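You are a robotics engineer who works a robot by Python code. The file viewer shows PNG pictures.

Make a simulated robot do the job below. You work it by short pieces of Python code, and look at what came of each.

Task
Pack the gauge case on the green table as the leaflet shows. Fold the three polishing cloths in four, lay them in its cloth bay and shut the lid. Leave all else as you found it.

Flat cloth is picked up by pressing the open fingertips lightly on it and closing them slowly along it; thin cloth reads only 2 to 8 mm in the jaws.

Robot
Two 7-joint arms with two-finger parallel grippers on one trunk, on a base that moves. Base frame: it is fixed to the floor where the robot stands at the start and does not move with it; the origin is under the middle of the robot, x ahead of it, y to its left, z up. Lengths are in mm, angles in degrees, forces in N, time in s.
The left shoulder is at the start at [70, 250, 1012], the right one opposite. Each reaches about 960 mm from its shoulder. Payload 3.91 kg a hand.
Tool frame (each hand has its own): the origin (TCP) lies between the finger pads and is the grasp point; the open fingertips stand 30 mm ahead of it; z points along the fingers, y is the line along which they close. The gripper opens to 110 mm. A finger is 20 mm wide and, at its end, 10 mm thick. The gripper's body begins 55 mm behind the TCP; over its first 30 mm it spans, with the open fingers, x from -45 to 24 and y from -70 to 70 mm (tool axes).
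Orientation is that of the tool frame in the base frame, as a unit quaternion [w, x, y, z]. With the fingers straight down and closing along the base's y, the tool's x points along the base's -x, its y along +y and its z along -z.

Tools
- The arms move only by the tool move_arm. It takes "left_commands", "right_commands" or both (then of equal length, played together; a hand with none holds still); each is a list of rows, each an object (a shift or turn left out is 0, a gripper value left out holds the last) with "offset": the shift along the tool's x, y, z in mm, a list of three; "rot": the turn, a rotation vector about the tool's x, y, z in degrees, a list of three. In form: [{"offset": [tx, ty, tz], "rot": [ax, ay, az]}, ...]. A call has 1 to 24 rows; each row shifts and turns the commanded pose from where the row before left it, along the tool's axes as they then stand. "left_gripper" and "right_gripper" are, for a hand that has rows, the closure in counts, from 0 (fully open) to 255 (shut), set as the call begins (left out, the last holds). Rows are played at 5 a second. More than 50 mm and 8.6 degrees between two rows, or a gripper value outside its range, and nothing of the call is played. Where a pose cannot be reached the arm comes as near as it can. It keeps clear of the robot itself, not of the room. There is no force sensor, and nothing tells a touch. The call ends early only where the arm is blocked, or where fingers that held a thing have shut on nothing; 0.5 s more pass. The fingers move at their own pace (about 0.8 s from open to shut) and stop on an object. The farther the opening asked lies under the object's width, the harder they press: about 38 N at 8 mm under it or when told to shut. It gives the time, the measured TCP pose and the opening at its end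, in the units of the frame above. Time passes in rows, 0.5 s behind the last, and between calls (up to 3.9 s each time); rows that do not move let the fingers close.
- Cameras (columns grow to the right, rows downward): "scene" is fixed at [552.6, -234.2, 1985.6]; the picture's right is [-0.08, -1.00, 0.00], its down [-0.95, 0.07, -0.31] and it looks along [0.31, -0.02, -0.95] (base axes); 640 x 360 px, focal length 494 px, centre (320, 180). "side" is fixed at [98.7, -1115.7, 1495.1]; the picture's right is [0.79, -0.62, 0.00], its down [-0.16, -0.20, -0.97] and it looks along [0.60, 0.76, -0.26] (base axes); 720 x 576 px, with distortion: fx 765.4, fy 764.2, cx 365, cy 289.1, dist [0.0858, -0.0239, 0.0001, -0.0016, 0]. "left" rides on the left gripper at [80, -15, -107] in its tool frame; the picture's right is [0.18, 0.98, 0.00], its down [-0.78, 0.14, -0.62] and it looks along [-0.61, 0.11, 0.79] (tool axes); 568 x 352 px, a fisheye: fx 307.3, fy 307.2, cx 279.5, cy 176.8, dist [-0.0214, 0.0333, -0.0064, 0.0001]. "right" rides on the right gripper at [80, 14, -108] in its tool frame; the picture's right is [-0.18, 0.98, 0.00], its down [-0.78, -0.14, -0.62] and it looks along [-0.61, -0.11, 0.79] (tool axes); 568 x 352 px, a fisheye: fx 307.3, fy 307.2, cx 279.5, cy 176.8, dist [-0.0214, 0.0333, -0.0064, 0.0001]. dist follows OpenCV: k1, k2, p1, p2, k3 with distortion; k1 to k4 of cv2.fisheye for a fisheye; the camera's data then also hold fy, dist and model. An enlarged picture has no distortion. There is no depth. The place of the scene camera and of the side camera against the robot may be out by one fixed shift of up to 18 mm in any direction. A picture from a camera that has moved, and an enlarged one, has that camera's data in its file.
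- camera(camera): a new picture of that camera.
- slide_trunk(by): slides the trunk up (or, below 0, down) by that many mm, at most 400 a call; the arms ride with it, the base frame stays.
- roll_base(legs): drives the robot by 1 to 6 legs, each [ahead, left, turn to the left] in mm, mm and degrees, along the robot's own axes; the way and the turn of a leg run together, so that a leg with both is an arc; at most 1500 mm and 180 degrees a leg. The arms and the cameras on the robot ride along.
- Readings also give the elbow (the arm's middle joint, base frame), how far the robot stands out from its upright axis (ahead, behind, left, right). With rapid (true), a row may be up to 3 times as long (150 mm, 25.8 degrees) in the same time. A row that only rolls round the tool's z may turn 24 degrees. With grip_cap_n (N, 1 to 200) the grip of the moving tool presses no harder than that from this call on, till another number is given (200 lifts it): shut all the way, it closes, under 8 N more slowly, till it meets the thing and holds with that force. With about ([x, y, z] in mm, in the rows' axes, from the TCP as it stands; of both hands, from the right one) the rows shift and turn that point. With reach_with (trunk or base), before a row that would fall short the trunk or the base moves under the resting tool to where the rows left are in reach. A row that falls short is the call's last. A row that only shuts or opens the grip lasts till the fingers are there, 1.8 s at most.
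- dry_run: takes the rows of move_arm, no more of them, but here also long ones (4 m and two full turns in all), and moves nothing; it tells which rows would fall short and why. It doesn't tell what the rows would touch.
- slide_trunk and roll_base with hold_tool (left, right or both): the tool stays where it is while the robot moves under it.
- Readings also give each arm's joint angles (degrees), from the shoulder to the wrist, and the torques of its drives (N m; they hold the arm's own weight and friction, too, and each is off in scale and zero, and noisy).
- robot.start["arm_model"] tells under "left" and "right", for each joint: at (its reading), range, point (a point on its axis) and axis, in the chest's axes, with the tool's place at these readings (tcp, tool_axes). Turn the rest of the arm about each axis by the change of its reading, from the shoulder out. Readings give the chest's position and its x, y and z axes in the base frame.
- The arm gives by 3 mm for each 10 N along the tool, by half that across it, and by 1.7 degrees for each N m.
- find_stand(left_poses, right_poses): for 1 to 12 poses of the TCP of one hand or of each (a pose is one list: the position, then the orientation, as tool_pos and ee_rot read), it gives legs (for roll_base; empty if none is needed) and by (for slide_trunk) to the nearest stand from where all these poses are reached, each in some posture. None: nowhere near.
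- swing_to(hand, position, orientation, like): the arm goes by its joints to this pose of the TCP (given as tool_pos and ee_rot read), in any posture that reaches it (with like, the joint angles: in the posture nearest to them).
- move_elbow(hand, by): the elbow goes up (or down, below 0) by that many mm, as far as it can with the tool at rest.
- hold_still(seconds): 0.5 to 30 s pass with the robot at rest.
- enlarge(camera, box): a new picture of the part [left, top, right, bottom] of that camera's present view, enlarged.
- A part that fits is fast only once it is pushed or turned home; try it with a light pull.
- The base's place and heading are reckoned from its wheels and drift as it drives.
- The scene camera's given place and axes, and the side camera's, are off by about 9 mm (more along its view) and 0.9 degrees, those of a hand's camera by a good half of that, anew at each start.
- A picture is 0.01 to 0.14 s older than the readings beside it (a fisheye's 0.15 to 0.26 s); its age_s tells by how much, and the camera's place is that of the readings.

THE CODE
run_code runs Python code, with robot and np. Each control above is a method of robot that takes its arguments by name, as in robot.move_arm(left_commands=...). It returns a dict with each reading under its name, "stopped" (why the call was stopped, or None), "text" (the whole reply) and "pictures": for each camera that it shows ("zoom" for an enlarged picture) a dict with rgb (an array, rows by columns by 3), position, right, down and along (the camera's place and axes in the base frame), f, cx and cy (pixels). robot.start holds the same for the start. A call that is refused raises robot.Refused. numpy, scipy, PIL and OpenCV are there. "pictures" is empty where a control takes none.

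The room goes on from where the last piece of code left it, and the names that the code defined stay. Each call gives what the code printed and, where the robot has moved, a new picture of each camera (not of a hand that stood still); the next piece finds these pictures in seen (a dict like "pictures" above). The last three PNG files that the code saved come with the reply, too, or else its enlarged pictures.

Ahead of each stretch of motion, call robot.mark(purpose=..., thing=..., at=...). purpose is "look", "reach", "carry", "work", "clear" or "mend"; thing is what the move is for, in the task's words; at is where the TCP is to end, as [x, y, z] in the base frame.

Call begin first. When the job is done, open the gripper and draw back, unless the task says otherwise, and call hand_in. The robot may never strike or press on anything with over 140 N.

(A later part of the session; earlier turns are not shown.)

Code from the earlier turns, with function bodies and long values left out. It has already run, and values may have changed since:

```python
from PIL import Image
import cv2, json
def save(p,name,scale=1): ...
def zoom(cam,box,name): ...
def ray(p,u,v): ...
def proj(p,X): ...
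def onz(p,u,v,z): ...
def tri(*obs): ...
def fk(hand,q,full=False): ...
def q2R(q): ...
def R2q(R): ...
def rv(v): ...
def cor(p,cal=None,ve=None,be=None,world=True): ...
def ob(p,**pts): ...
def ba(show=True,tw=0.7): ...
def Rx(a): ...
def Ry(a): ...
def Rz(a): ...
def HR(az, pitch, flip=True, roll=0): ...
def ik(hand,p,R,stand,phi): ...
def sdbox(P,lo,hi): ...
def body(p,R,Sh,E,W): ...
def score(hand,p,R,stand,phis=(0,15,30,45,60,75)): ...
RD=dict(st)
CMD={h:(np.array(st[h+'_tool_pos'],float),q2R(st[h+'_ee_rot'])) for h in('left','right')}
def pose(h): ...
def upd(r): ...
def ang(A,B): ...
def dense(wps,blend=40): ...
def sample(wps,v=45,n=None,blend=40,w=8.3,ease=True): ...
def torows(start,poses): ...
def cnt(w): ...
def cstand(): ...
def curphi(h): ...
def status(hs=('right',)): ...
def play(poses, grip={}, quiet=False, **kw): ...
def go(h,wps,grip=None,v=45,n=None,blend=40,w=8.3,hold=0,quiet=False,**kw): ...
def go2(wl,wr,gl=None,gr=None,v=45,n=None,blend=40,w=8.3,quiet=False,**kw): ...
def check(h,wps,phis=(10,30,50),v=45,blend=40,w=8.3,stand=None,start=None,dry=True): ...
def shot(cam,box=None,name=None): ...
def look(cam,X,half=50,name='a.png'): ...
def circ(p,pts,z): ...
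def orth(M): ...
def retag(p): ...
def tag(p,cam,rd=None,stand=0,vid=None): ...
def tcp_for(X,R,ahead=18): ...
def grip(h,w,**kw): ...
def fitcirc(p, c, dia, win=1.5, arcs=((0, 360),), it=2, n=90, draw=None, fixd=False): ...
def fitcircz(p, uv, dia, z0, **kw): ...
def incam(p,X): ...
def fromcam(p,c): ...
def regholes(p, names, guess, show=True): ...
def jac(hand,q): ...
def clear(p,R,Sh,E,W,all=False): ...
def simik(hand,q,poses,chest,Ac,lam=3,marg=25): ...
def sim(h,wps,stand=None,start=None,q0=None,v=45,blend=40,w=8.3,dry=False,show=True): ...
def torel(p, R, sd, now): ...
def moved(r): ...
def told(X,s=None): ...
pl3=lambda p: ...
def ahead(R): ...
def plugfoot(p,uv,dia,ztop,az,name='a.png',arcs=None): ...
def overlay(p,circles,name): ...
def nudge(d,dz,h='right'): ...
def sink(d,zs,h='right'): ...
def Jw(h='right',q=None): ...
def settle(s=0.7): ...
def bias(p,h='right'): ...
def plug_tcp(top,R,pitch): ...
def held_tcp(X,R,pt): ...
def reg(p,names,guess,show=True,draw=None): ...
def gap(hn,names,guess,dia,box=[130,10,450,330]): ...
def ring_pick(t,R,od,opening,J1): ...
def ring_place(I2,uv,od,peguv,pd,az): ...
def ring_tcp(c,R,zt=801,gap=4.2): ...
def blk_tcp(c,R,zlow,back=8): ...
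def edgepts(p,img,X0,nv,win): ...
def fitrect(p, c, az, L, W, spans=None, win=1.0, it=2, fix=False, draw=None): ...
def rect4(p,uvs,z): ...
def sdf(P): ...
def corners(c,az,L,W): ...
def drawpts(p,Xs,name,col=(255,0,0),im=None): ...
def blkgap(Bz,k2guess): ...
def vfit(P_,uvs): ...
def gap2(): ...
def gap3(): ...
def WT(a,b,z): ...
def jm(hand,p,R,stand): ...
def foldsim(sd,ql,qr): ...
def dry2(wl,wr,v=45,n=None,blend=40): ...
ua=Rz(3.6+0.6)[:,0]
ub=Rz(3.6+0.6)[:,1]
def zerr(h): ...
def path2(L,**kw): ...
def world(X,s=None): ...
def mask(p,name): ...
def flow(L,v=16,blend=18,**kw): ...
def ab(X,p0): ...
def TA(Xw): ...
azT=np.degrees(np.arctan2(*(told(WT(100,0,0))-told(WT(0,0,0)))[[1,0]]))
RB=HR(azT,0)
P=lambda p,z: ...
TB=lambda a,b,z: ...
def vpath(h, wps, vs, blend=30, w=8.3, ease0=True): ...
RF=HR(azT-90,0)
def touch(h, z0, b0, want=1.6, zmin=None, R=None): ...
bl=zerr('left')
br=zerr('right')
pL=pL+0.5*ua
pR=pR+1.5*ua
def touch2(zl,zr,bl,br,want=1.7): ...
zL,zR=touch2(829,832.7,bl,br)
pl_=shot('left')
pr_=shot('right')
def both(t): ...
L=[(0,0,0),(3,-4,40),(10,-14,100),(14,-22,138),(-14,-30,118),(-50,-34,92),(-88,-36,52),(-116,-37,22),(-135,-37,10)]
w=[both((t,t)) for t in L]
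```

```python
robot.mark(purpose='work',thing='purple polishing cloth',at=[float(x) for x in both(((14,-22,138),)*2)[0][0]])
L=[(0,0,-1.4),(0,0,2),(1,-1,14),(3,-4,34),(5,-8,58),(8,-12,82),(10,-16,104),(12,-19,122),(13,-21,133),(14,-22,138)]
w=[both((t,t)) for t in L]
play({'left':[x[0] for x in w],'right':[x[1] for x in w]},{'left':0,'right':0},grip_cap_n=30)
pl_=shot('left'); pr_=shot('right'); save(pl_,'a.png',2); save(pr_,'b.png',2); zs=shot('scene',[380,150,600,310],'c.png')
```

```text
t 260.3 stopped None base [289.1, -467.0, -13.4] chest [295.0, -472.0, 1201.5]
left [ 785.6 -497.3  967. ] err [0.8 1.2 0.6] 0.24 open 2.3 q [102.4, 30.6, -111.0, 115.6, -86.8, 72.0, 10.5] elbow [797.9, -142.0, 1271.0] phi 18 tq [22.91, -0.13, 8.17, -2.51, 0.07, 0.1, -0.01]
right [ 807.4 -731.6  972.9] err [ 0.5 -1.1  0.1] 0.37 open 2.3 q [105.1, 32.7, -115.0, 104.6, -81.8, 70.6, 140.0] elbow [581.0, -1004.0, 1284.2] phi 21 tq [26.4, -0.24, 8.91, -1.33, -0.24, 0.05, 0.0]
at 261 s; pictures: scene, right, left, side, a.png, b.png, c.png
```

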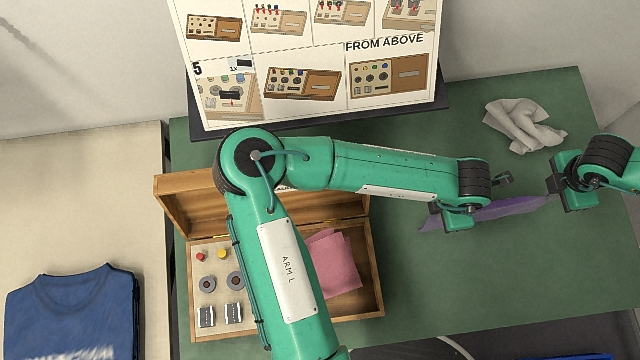

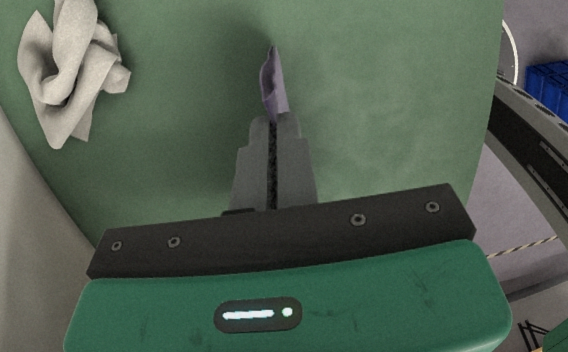

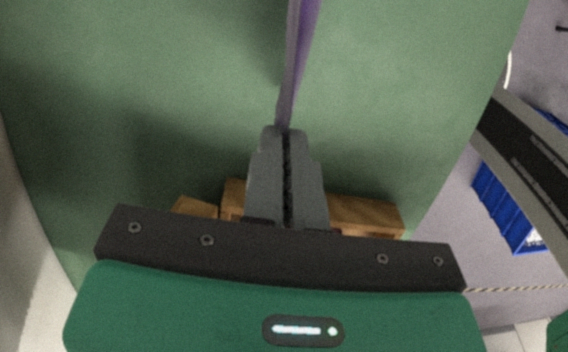

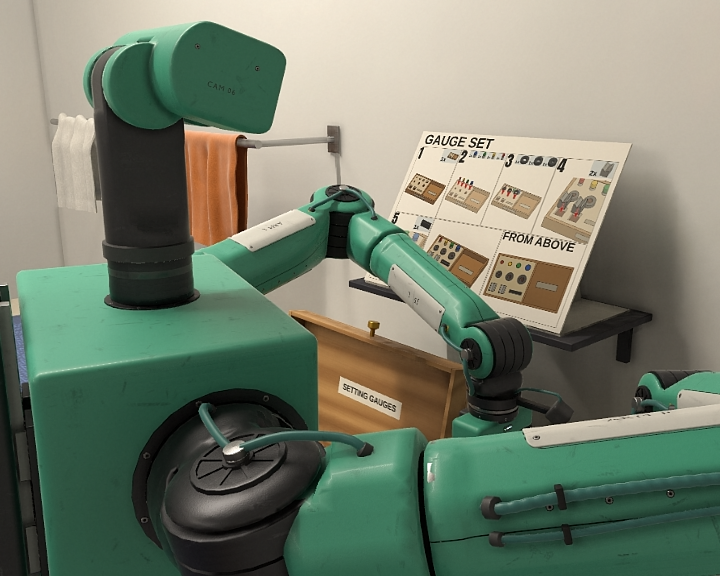

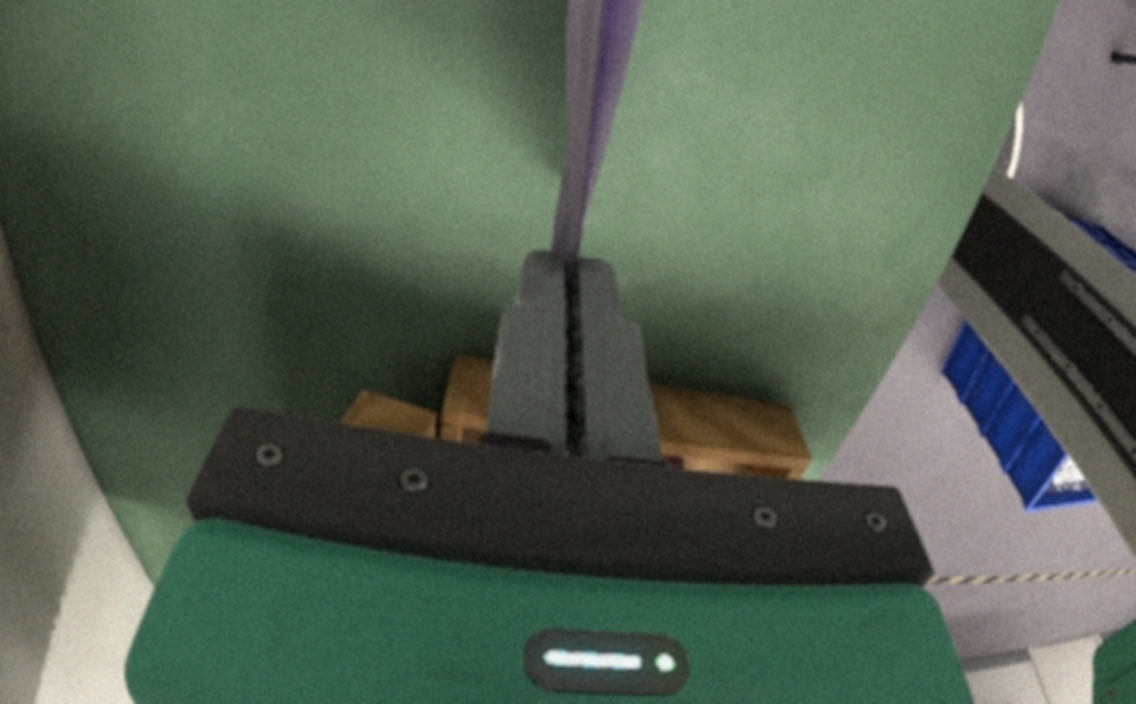

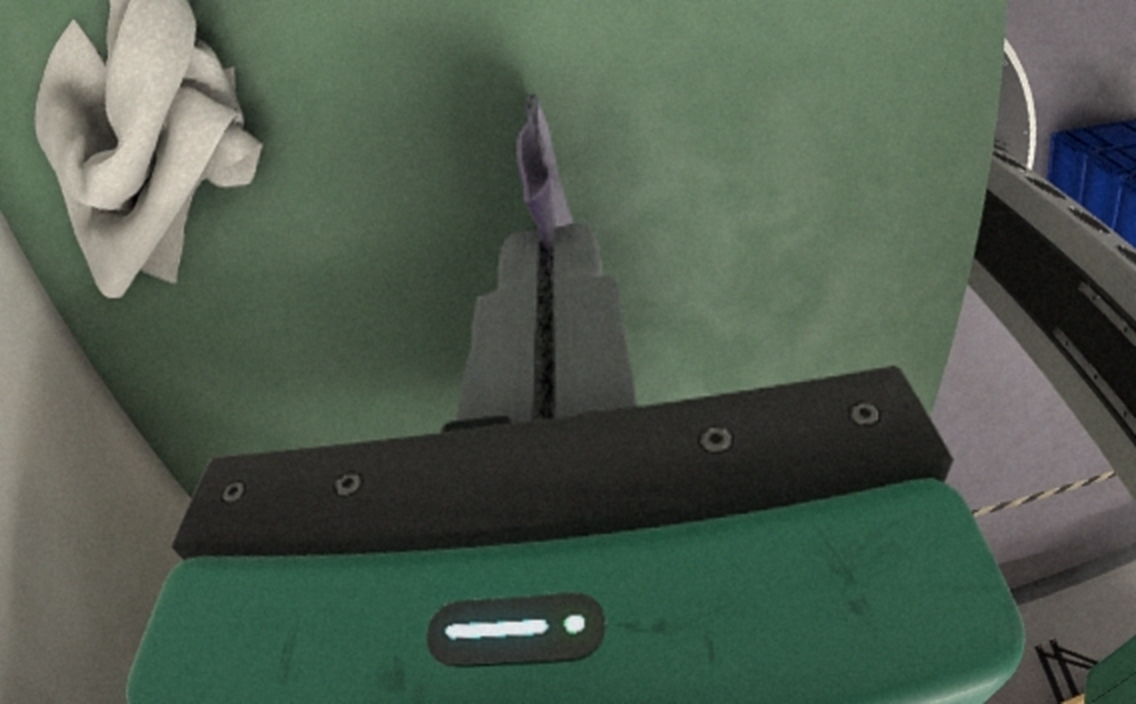

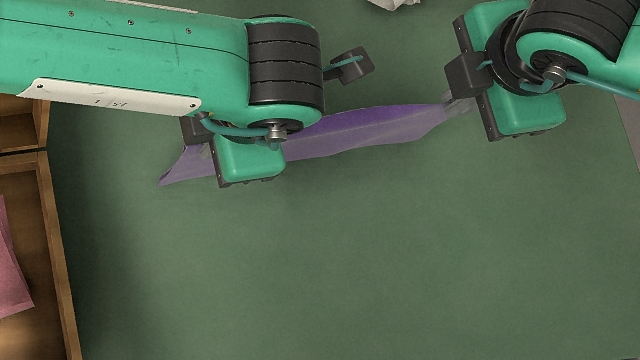

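```python
gR1=shot('right',[0,0,160,160],'a.png'); gS1=shot('scene',[470,85,590,165],'b.png'); gR1f=shot('right')
robot.mark(purpose='work',thing='purple polishing cloth',at=[float(x) for x in both(((-130,-30,9),)*2)[0][0]])
L=[(10,-24,133),(0,-27,124),(-15,-29,114),(-33,-30,102),(-52,-30,88),(-70,-30,72),(-86,-30,55),(-100,-30,38),(-113,-30,23),(-124,-30,13),(-130,-30,9)]
w=[both((t,t)) for t in L]
play({'left':[x[0] for x in w],'right':[x[1] for x in w]})
zs=shot('scene',[380,190,600,330],'c.png')
```

```text
t 265.2 stopped None base [289.1, -467.0, -13.4] chest [294.3, -472.6, 1198.9]
left [ 643.  -516.6  838.6] err [1.2 0.4 1.2] 0.27 open 2.3 q [89.1, 18.3, -119.7, 125.5, -109.7, 66.5, 39.5] elbow [816.0, -228.1, 1184.1] phi 16 tq [21.17, 1.34, 6.28, 1.19, 0.05, -0.12, -0.18]
right [ 663.7 -750.1  843.2] err [-0.1 -1.  -0.6] 0.37 open 2.3 q [92.0, 43.4, -121.7, 124.4, -107.5, 64.3, 156.9] elbow [533.2, -1056.1, 1200.0] phi 18 tq [22.16, 0.59, 7.37, 2.06, -0.14, 0.01, -0.01]
at 265 s; pictures: scene, right, left, side, a.png, b.png, c.png
```

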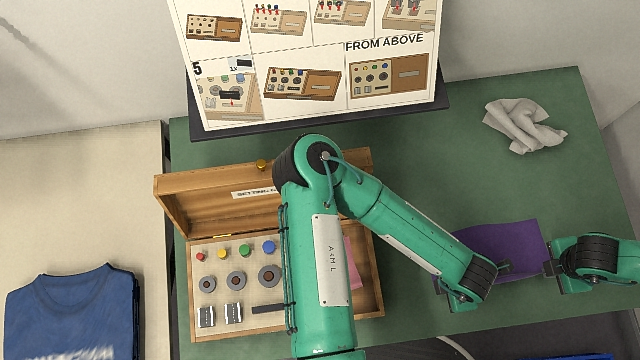

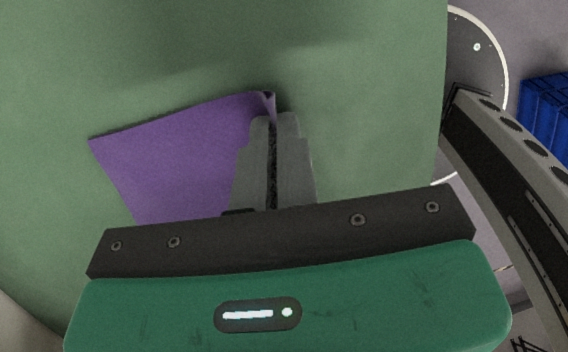

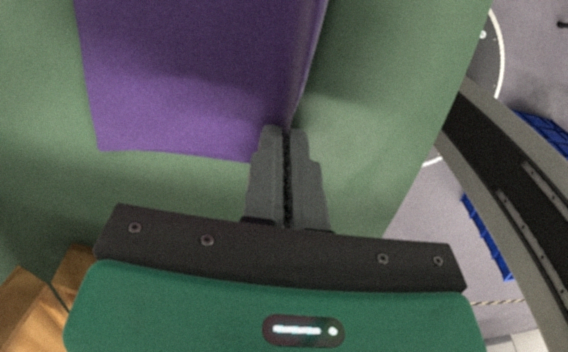

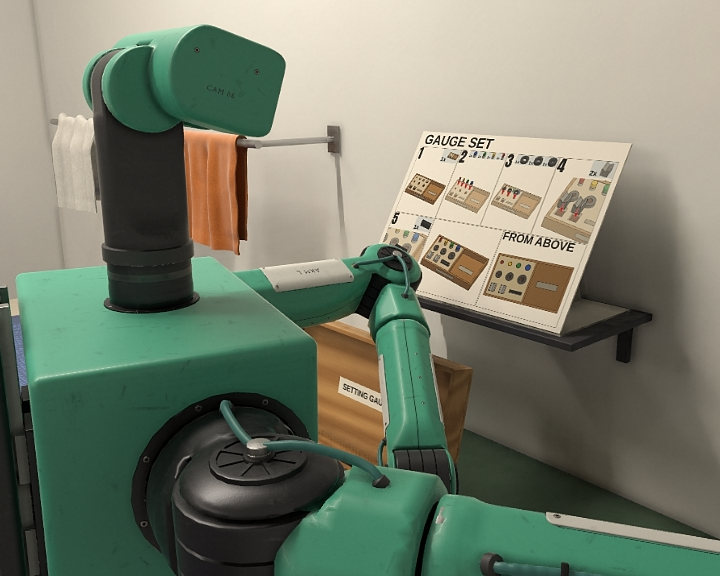

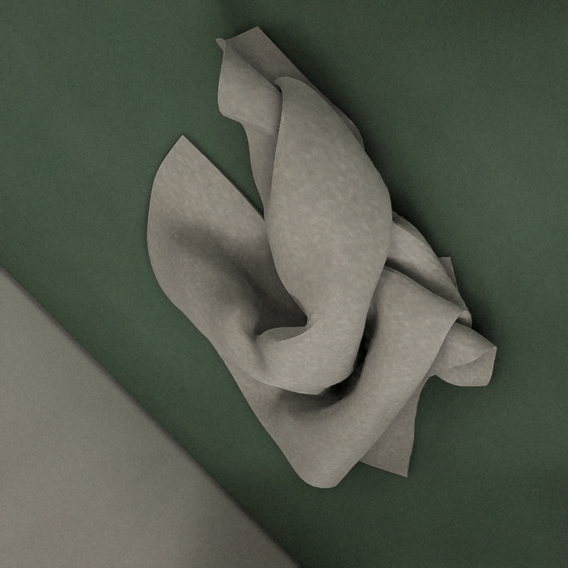

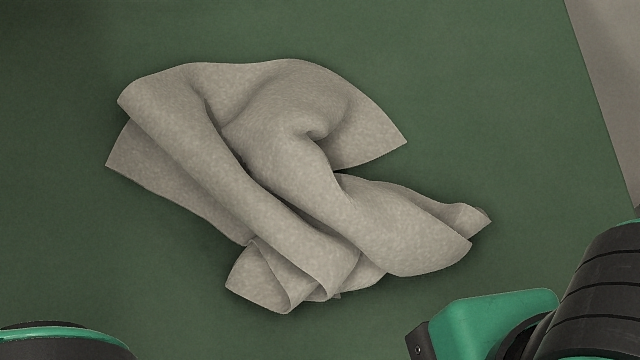

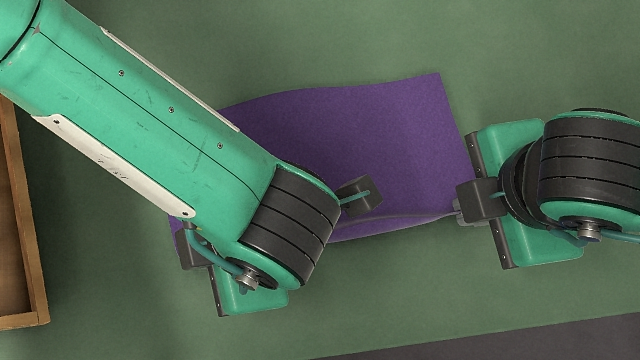

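```python
robot.mark(purpose='clear',thing='purple polishing cloth',at=[float(x) for x in both(((-130,-30,45),)*2)[0][0]])
L=[(-130,-30,9),(-130,-30,9),(-130,-30,14),(-129,-30,27),(-126,-32,45)]
w=[both((t,t)) for t in L]
st_l,st_r=w[-1]
pc=TB(90,-686,0)
w_l=[(P(pc,885),RB),(P(pc,850),RB)]
w_r=[(TB(150,-860,940),RF),(TB(310,-905,985),RF)]
sim('left',[st_l]+w_l); sim('right',[st_r]+w_r)
n=13
psl=[x[0] for x in w]+sample([st_l]+w_l,n=n); psr=[x[1] for x in w]+sample([st_r]+w_r,n=n)
print(max(ang(a[1],b[1]) for a,b in zip(psl[:-1],psl[1:])), min(np.linalg.norm(a[0]+a[1]@[88,0,-118]-(b[0]+b[1]@[0,0,-118])) for a,b in zip(psl,psr)))
```

```text
left rows 14 err 0.0 jmargin [78. 32. 29. 18. 58. 40. 55.] end q [  84.    9. -108.  105. -101.   73.  117.] elbow [ 815. -295. 1151.] 
    {'lid': (28, 'upper', 13), 'shelf': (56, 'upper', 13), 'leaflet': (68, 'upper', 12), 'knob': (71, 'upper', 0)}
right rows 9 err 0.0 jmargin [71. 53. 28. 19. 60. 36. 17.] end q [  98.   30. -108.   74.  -79.   79.  115.] elbow [ 607. -990. 1244.] 
    {}
7.980387126274668 145.2296288844556
at 265 s; pictures: none, as the robot has not moved
```

```python
sd=cstand()
for phi in (5,10,15,20,25,30,40,50):
    s=ik('left',P(pc,828),RB,sd,phi); print(phi,s[0].round(),s[3].round(),TA(world(s[3])),[c for c in clear(P(pc,828),RB,*s[2:],True) if c[0]<90])
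zd=shot('side',[320,220,480,380]); c=cor(zd); E_=world(np.array(RD['left_elbow']))
im=zd['rgb'].copy()
for X in [E_,E_+[0,0,-50],E_+[0,0,-100],WT(269,-420,1068),WT(269,-300,1068),WT(310,-420,1060)]:
    u,v=proj(c,X)[0]; cv2.circle(im,(int(u),int(v)),4,(255,0,0),-1)
Image.fromarray(im).save('a.png')
```

```text
5 [  80.    9. -108.  104. -105.   74.  116.] [ 811. -292. 1124.] [ 226.7 -358.3] [(9, 'lid', 'upper'), (58, 'shelf', 'upper'), (70, 'leaflet', 'upper'), (84, 'knob', 'upper'), (84, 'table', 'grip')]
10 [  84.    8. -111.  104. -102.   70.  117.] [ 814. -302. 1147.] [ 228.6 -367.6] [(26, 'lid', 'upper'), (57, 'shelf', 'upper'), (69, 'leaflet', 'upper'), (84, 'table', 'grip')]
15 [  87.    6. -115.  104.  -99.   66.  118.] [ 814. -312. 1170.] [ 228.6 -378. ] [(46, 'lid', 'upper'), (62, 'shelf', 'upper'), (73, 'leaflet', 'upper'), (84, 'table', 'grip')]
20 [  91.    5. -119.  104.  -97.   62.  118.] [ 813. -323. 1193.] [ 226.6 -389.3] [(63, 'lid', 'fore'), (72, 'shelf', 'upper'), (82, 'leaflet', 'upper'), (84, 'table', 'grip')]
25 [  94.    3. -122.  104.  -94.   58.  119.] [ 810. -336. 1215.] [ 222.8 -401.5] [(79, 'lid', 'fore'), (84, 'table', 'grip'), (86, 'shelf', 'upper')]
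30 [  97.    1. -125.  104.  -91.   54.  119.] [ 805. -349. 1236.] [ 217.1 -414.4] [(84, 'table', 'grip')]
40 [ 103.   -4. -132.  104.  -85.   46.  119.] [ 791. -378. 1274.] [ 200.2 -442.2] [(84, 'table', 'grip')]
50 [ 108.   -9. -138.  104.  -78.   38.  117.] [ 769. -409. 1308.] [ 176.5 -471.9] [(84, 'table', 'grip')]
at 265 s; pictures: a.png
```

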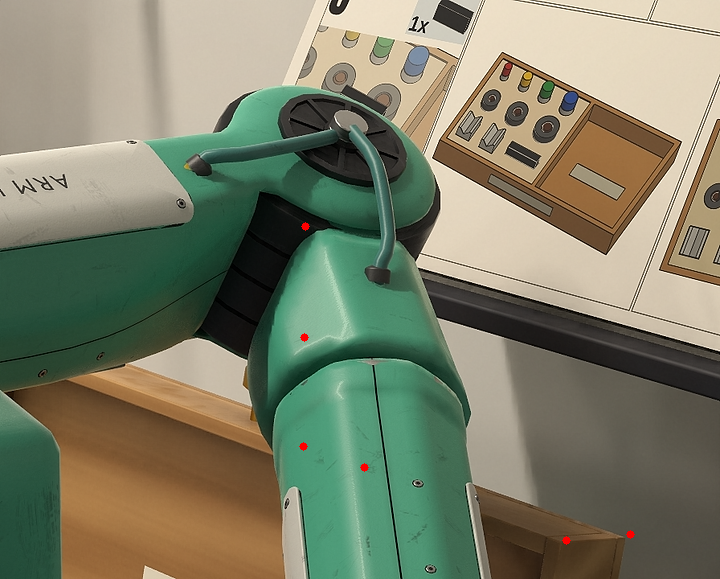

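```python
w_l=[(P(pc,885),RB),(P(pc,862),RB)]
psl=[x[0] for x in w]+sample([st_l]+w_l,n=n,blend=20); psr=[x[1] for x in w]+sample([st_r]+w_r,n=n)
print(max(ang(a[1],b[1]) for a,b in zip(psl[:-1],psl[1:])))
play({'left':psl[:5],'right':psr[:5]},{'left':49,'right':36},quiet=True) if False else None
play({'left':psl,'right':psr},{'left':49,'right':40})
settle(0.5); bl=zerr('left')
pl_=shot('left'); pr_=shot('right'); save(pl_,'a.png',2); save(pr_,'b.png',2); zs=shot('scene',[380,190,600,330],'c.png')
```

```text
7.874297983213439
t 270.1 stopped None base [289.1, -467.0, -13.4] chest [295.1, -472.7, 1200.3]
left [ 699.8 -628.8  862.4] err [1.2 0.4 0.4] 0.12 open 49.2 q [85.1, 9.3, -107.5, 106.0, -100.2, 73.8, 116.6] elbow [812.1, -291.2, 1161.0] phi 8 tq [24.14, 1.66, 9.11, -0.29, 0.1, -0.09, -0.18]
right [ 933.6 -831.8  985.1] err [-0.5 -0.3  0.1] 0.37 open 40.3 q [99.0, 29.8, -108.9, 74.8, -78.6, 77.8, 114.8] elbow [601.0, -990.0, 1249.9] phi 17 tq [31.66, -0.51, 9.34, -2.23, -0.26, -0.03, -0.04]
at 271 s; pictures: scene, right, left, side, a.png, b.png, c.png
```

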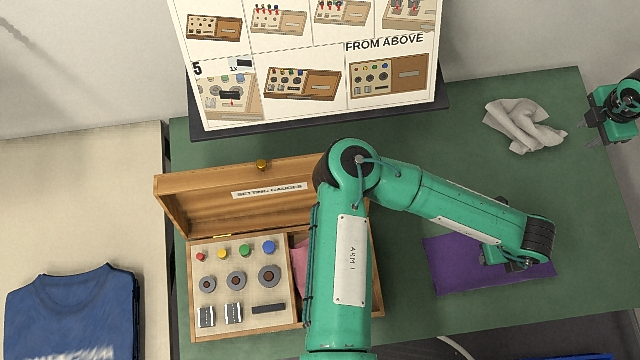

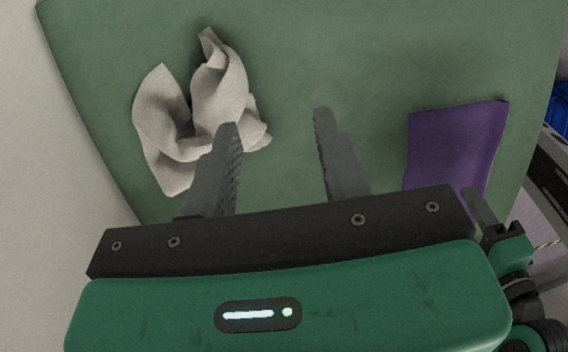

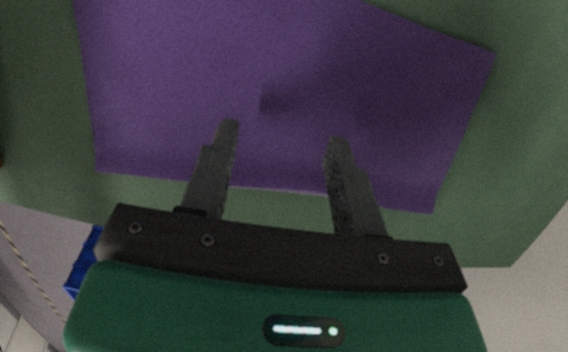

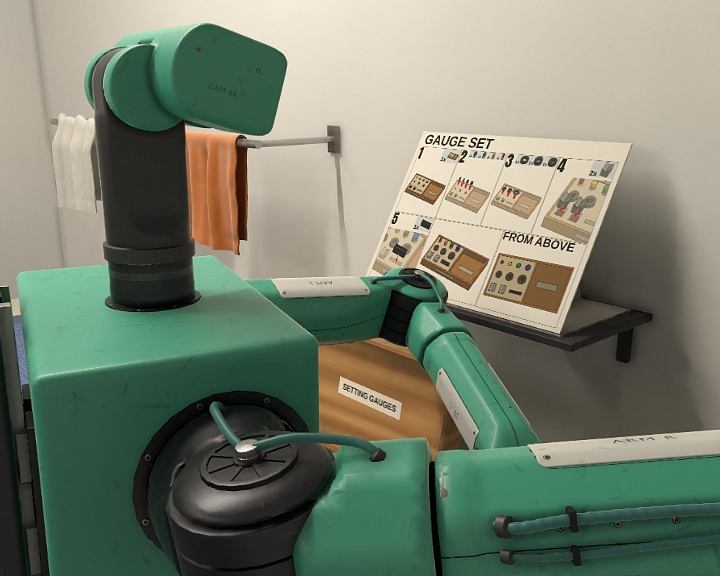

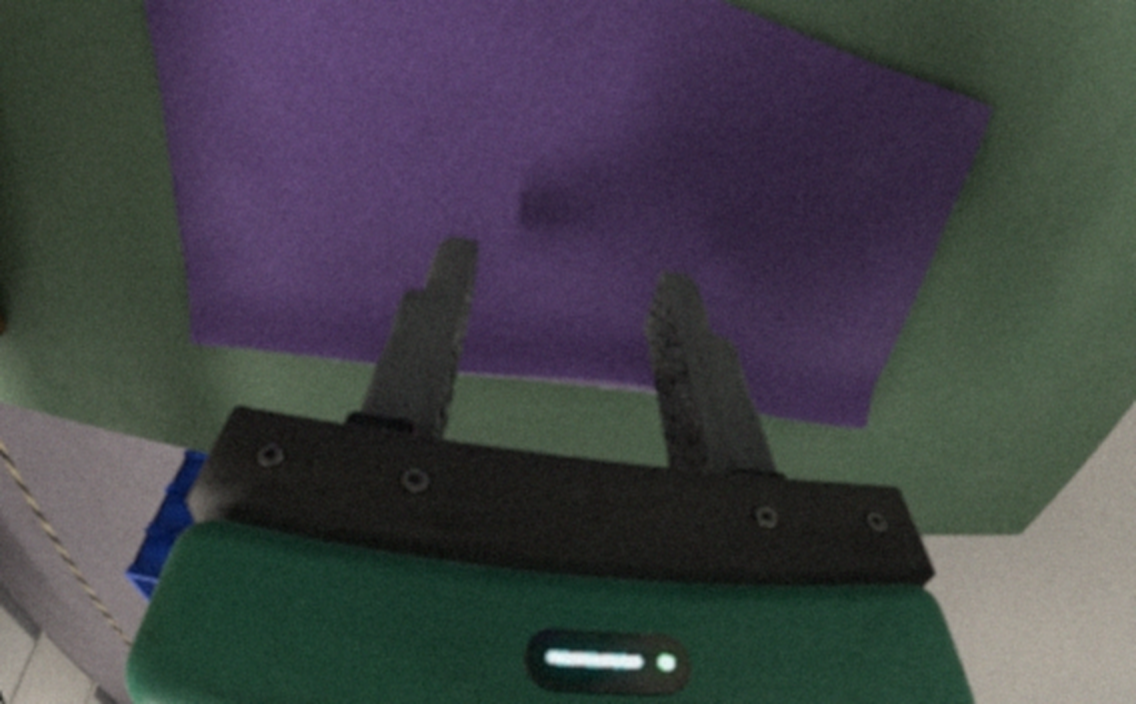

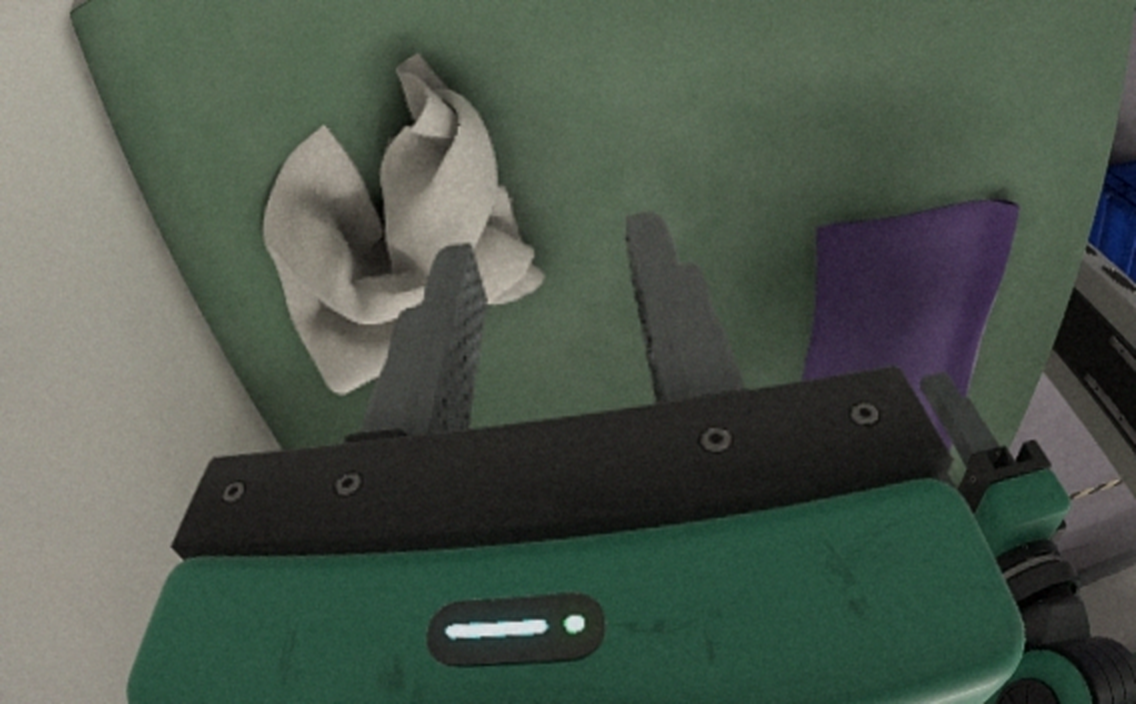

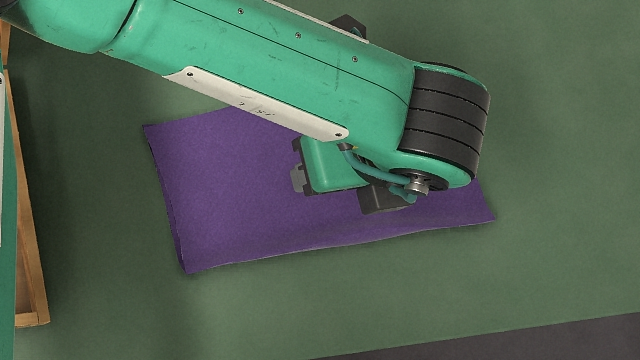

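```python
robot.mark(purpose='reach',thing='purple polishing cloth',at=[float(x) for x in P(pc,829)])
r=robot.move_elbow(hand='left',by=50); upd(r); status(['left'])
pl_=shot('left'); c=pl3(pl_); save(pl_,'a.png',2)
for z in (797.5,800):
    A_={k:onz(c,u/2,v/2,z+dz) for k,(u,v,dz) in {'topFR':(991,107,0),'spL':(193,344,9),'spR':(866,427,9),'midL':(170,160,1),'midR':(925,270,2),'farM':(730,2,0),'spM':(540,380,10)}.items()}
    print(z,{k:ab(X,pc) for k,X in A_.items()})
cs=cor(zs); print([ab(told(onz(cs,u,v,z)),pc) for u,v,z in [(143,126,803),(186,274,810),(496,220,812),(228,108,803)]])
```

```text
t 271.6 stopped None base [289.1, -467.0, -13.4] chest [295.3, -472.7, 1200.1]
left [ 700.1 -628.6  862.4] err [1.5 0.6 0.4] 0.17 open 49.2 q [93.3, 6.2, -115.8, 106.1, -94.3, 64.6, 117.9] elbow [811.0, -312.1, 1214.1] phi 20 tq [22.84, 2.31, 8.81, -0.98, -0.02, -0.07, -0.21]
797.5 {'topFR': array([  82.2, -133.6]), 'spL': array([-63.5, 136.9]), 'spR': array([ -57.9, -143.5]), 'midL': array([ 10.4, 139.3]), 'midR': array([  16. , -135.1]), 'farM': array([ 83.8, -32.6]), 'spM': array([-54.6,  -1.5])}
800 {'topFR': array([  82.3, -131.5]), 'spL': array([-61.3, 135.2]), 'spR': array([ -55.8, -141.1]), 'midL': array([ 11.5, 137.6]), 'midR': array([  17., -133.]), 'farM': array([ 83.8, -31.9]), 'spM': array([-52.5,  -1.2])}
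[array([ 70.2, 147.4]), array([-65.4, 137.4]), array([ -56.2, -143.9]), array([76.2, 66.8])]
at 272 s; pictures: scene, side, a.png
```

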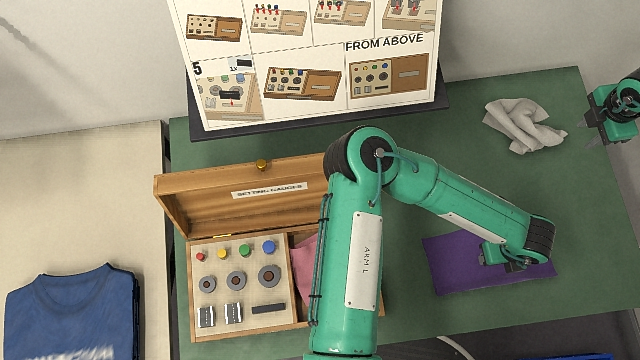

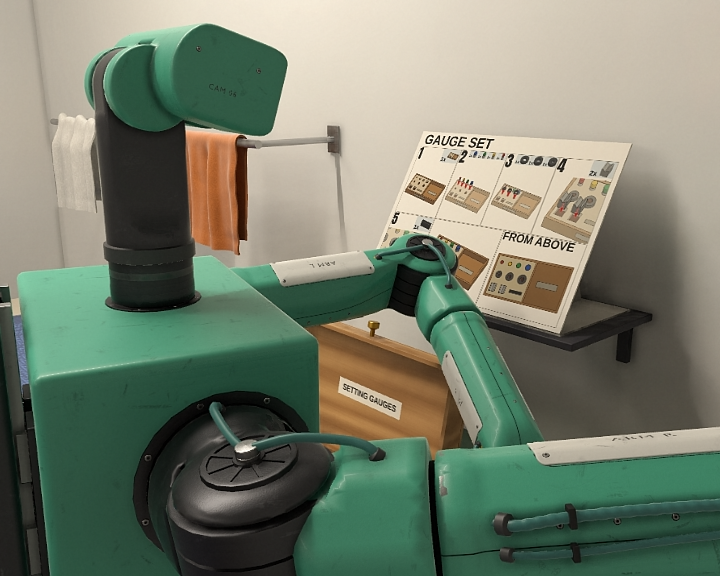

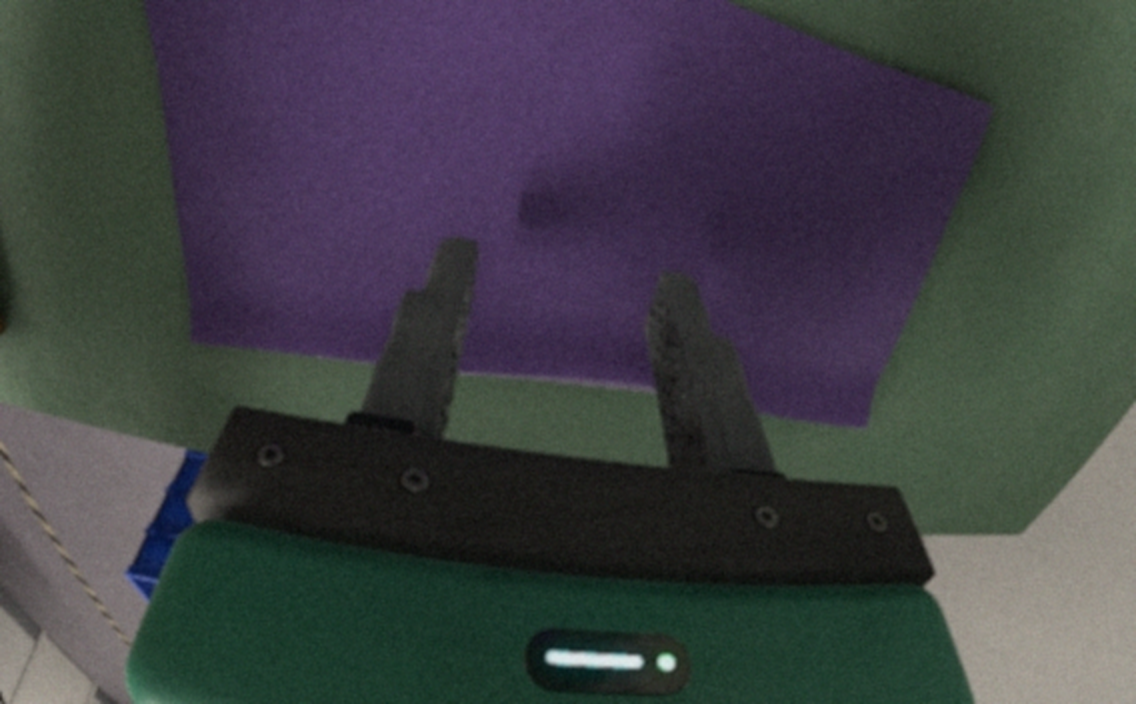

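```python
bl=zerr('left')
pc=pc+22*ua+2*ub; RP=HR(azT+3.5,0)
play({'left':[(P(pc-10*ua,852),HR(azT+2,0)),(P(pc-2*ua,841),RP),(P(pc,834),RP),(P(pc,830.5),RP),(P(pc,828.5),RP)]},quiet=True)
zc=touch('left',828.5,bl,want=1.7,zmin=823) if zerr('left')-bl<1.25 else None
print(zc,zerr('left')-bl); status(['left'])
pl_=shot('left'); save(pl_,'a.png',2)
```

```text
left z 828.5 give 0.7
left z 827.5025223925823 give 1.54
829.0403994516976 1.537877059115317
t 273.7 stopped None base [289.1, -467.0, -13.4] chest [295.1, -472.7, 1200.2]
left [ 721.6 -624.4  829.5] err [1.2 1.2 2. ] 0.26 open 49.2 q [90.1, 6.9, -117.7, 102.0, -96.2, 63.0, 118.0] elbow [811.9, -307.0, 1191.9] phi 19 tq [20.39, 0.17, 6.62, -1.37, -0.09, -0.21, -0.03]
at 274 s; pictures: scene, left, side, a.png
```

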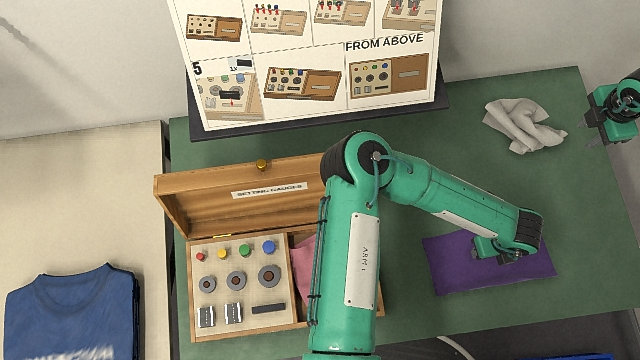

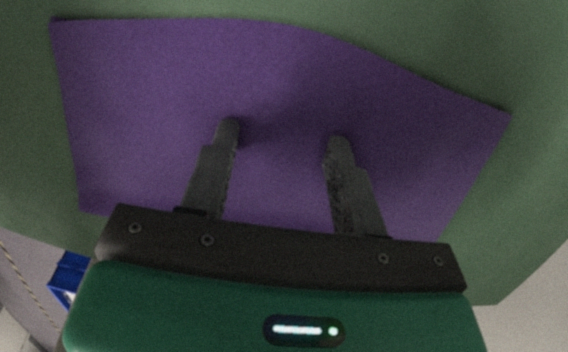

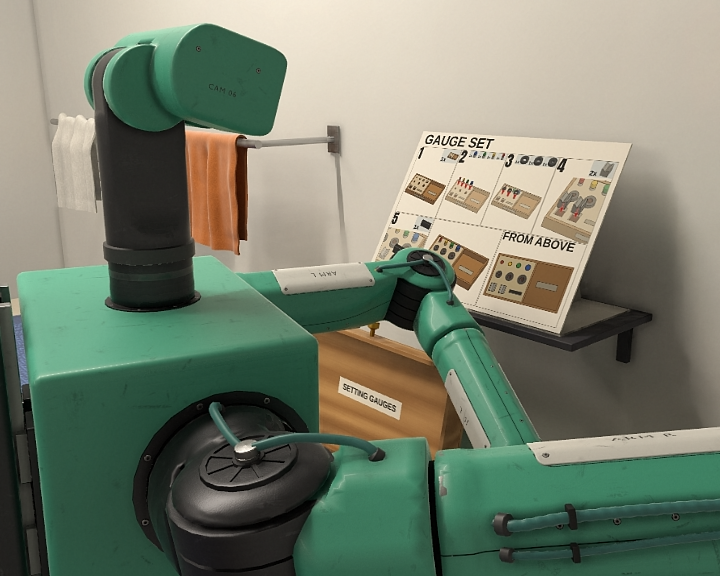

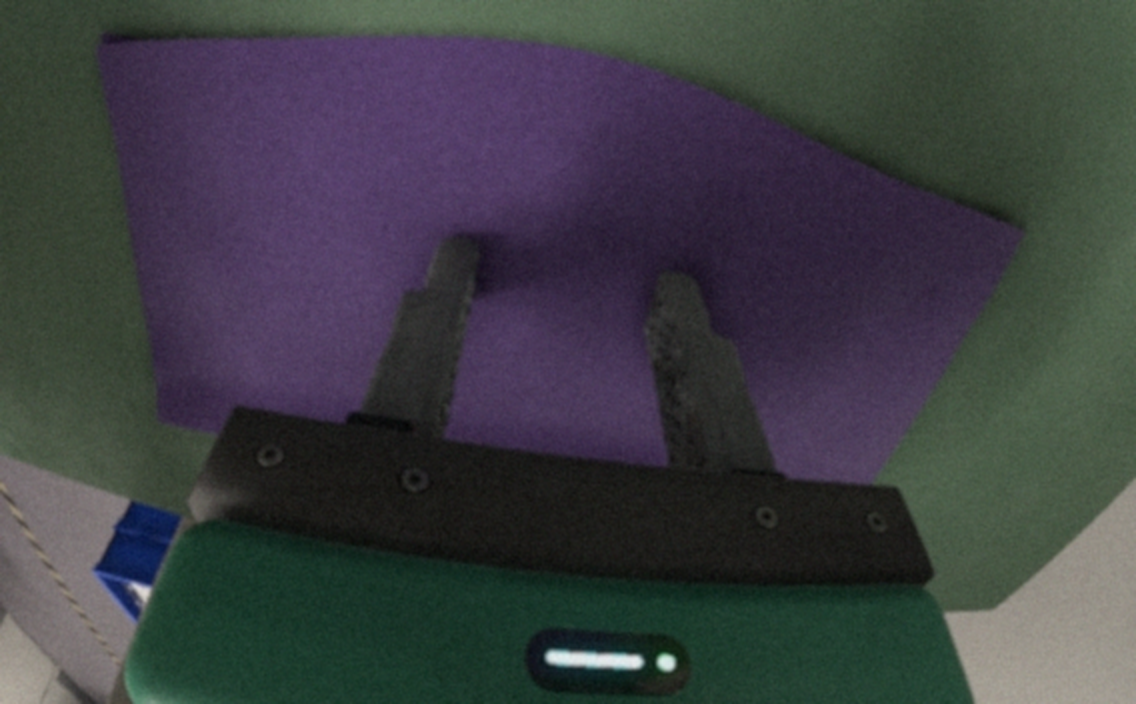

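```python
robot.mark(purpose='work',thing='purple polishing cloth',at=[float(x) for x in CMD['left'][0]])
grip('left',0,grip_cap_n=7.5)
pl_=shot('left'); save(pl_,'a.png',2); zl=shot('left',[200,0,380,180],'b.png')
```

```text
t 277.1 stopped None base [289.1, -467.0, -13.4] chest [294.8, -472.4, 1200.2]
left [ 721.4 -624.6  830.2] err [1.  1.  2.7] 0.25 open 10.1 q [90.1, 6.9, -117.5, 102.0, -96.2, 63.0, 117.9] elbow [811.9, -307.0, 1191.9] phi 19 tq [21.6, 1.14, 7.03, -1.79, -0.13, -0.31, -0.07]
at 277 s; pictures: scene, left, side, a.png, b.png
```

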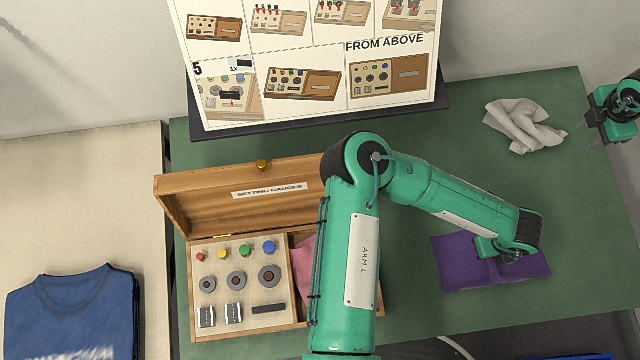

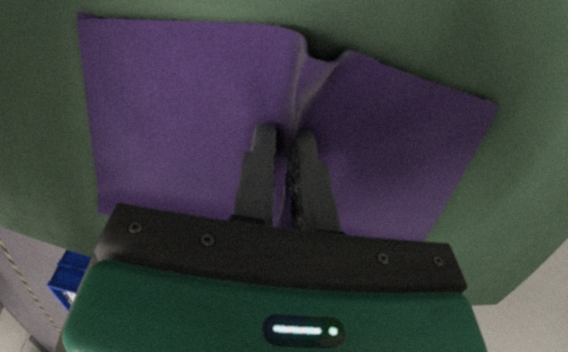

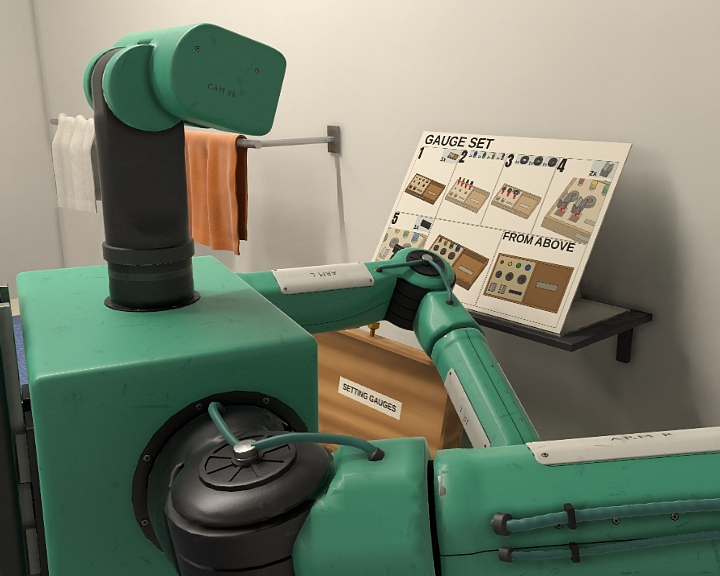

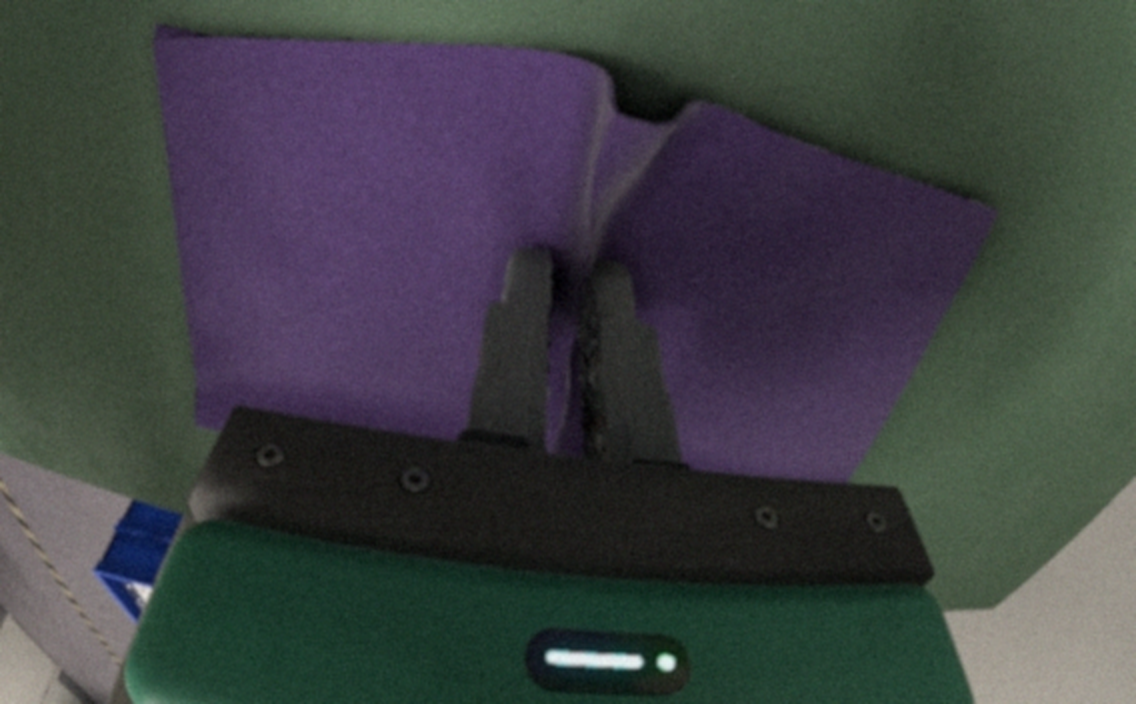

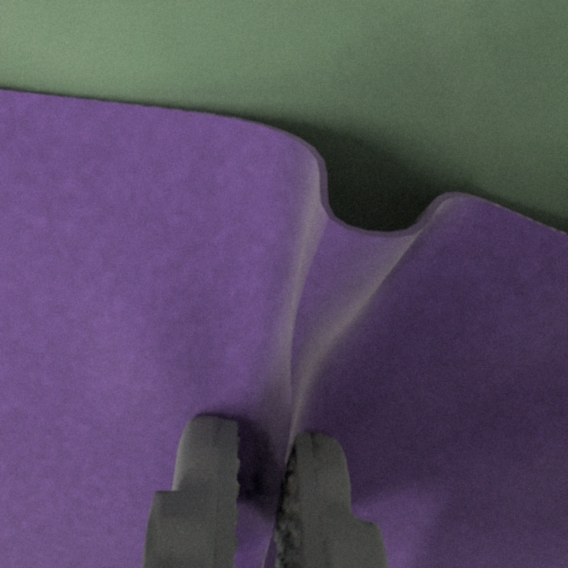

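```python
robot.mark(purpose='carry',thing='purple polishing cloth',at=[float(x) for x in P(pc,930)])
play({'left':[(P(pc,z),RP) for z in (827.5,828,831,838,850,864,880,896,910,920)]},{'left':0},grip_cap_n=30)
pl_=shot('left'); save(pl_,'a.png',2); zl=shot('left',[170,0,390,220],'b.png'); zr=shot('right',[380,60,568,248],'c.png')
```

```text
t 279.6 stopped None base [289.1, -467.0, -13.4] chest [295.3, -472.8, 1196.5]
left [ 721.5 -624.5  921. ] err [1.1 1.1 1. ] 0.23 open 3.4 q [98.8, 9.2, -111.7, 107.0, -87.5, 68.3, 116.9] elbow [810.0, -292.1, 1250.0] phi 20 tq [23.46, 1.47, 8.76, -2.58, -0.12, -0.13, -0.16]
at 280 s; pictures: scene, left, side, a.png, b.png, c.png
```

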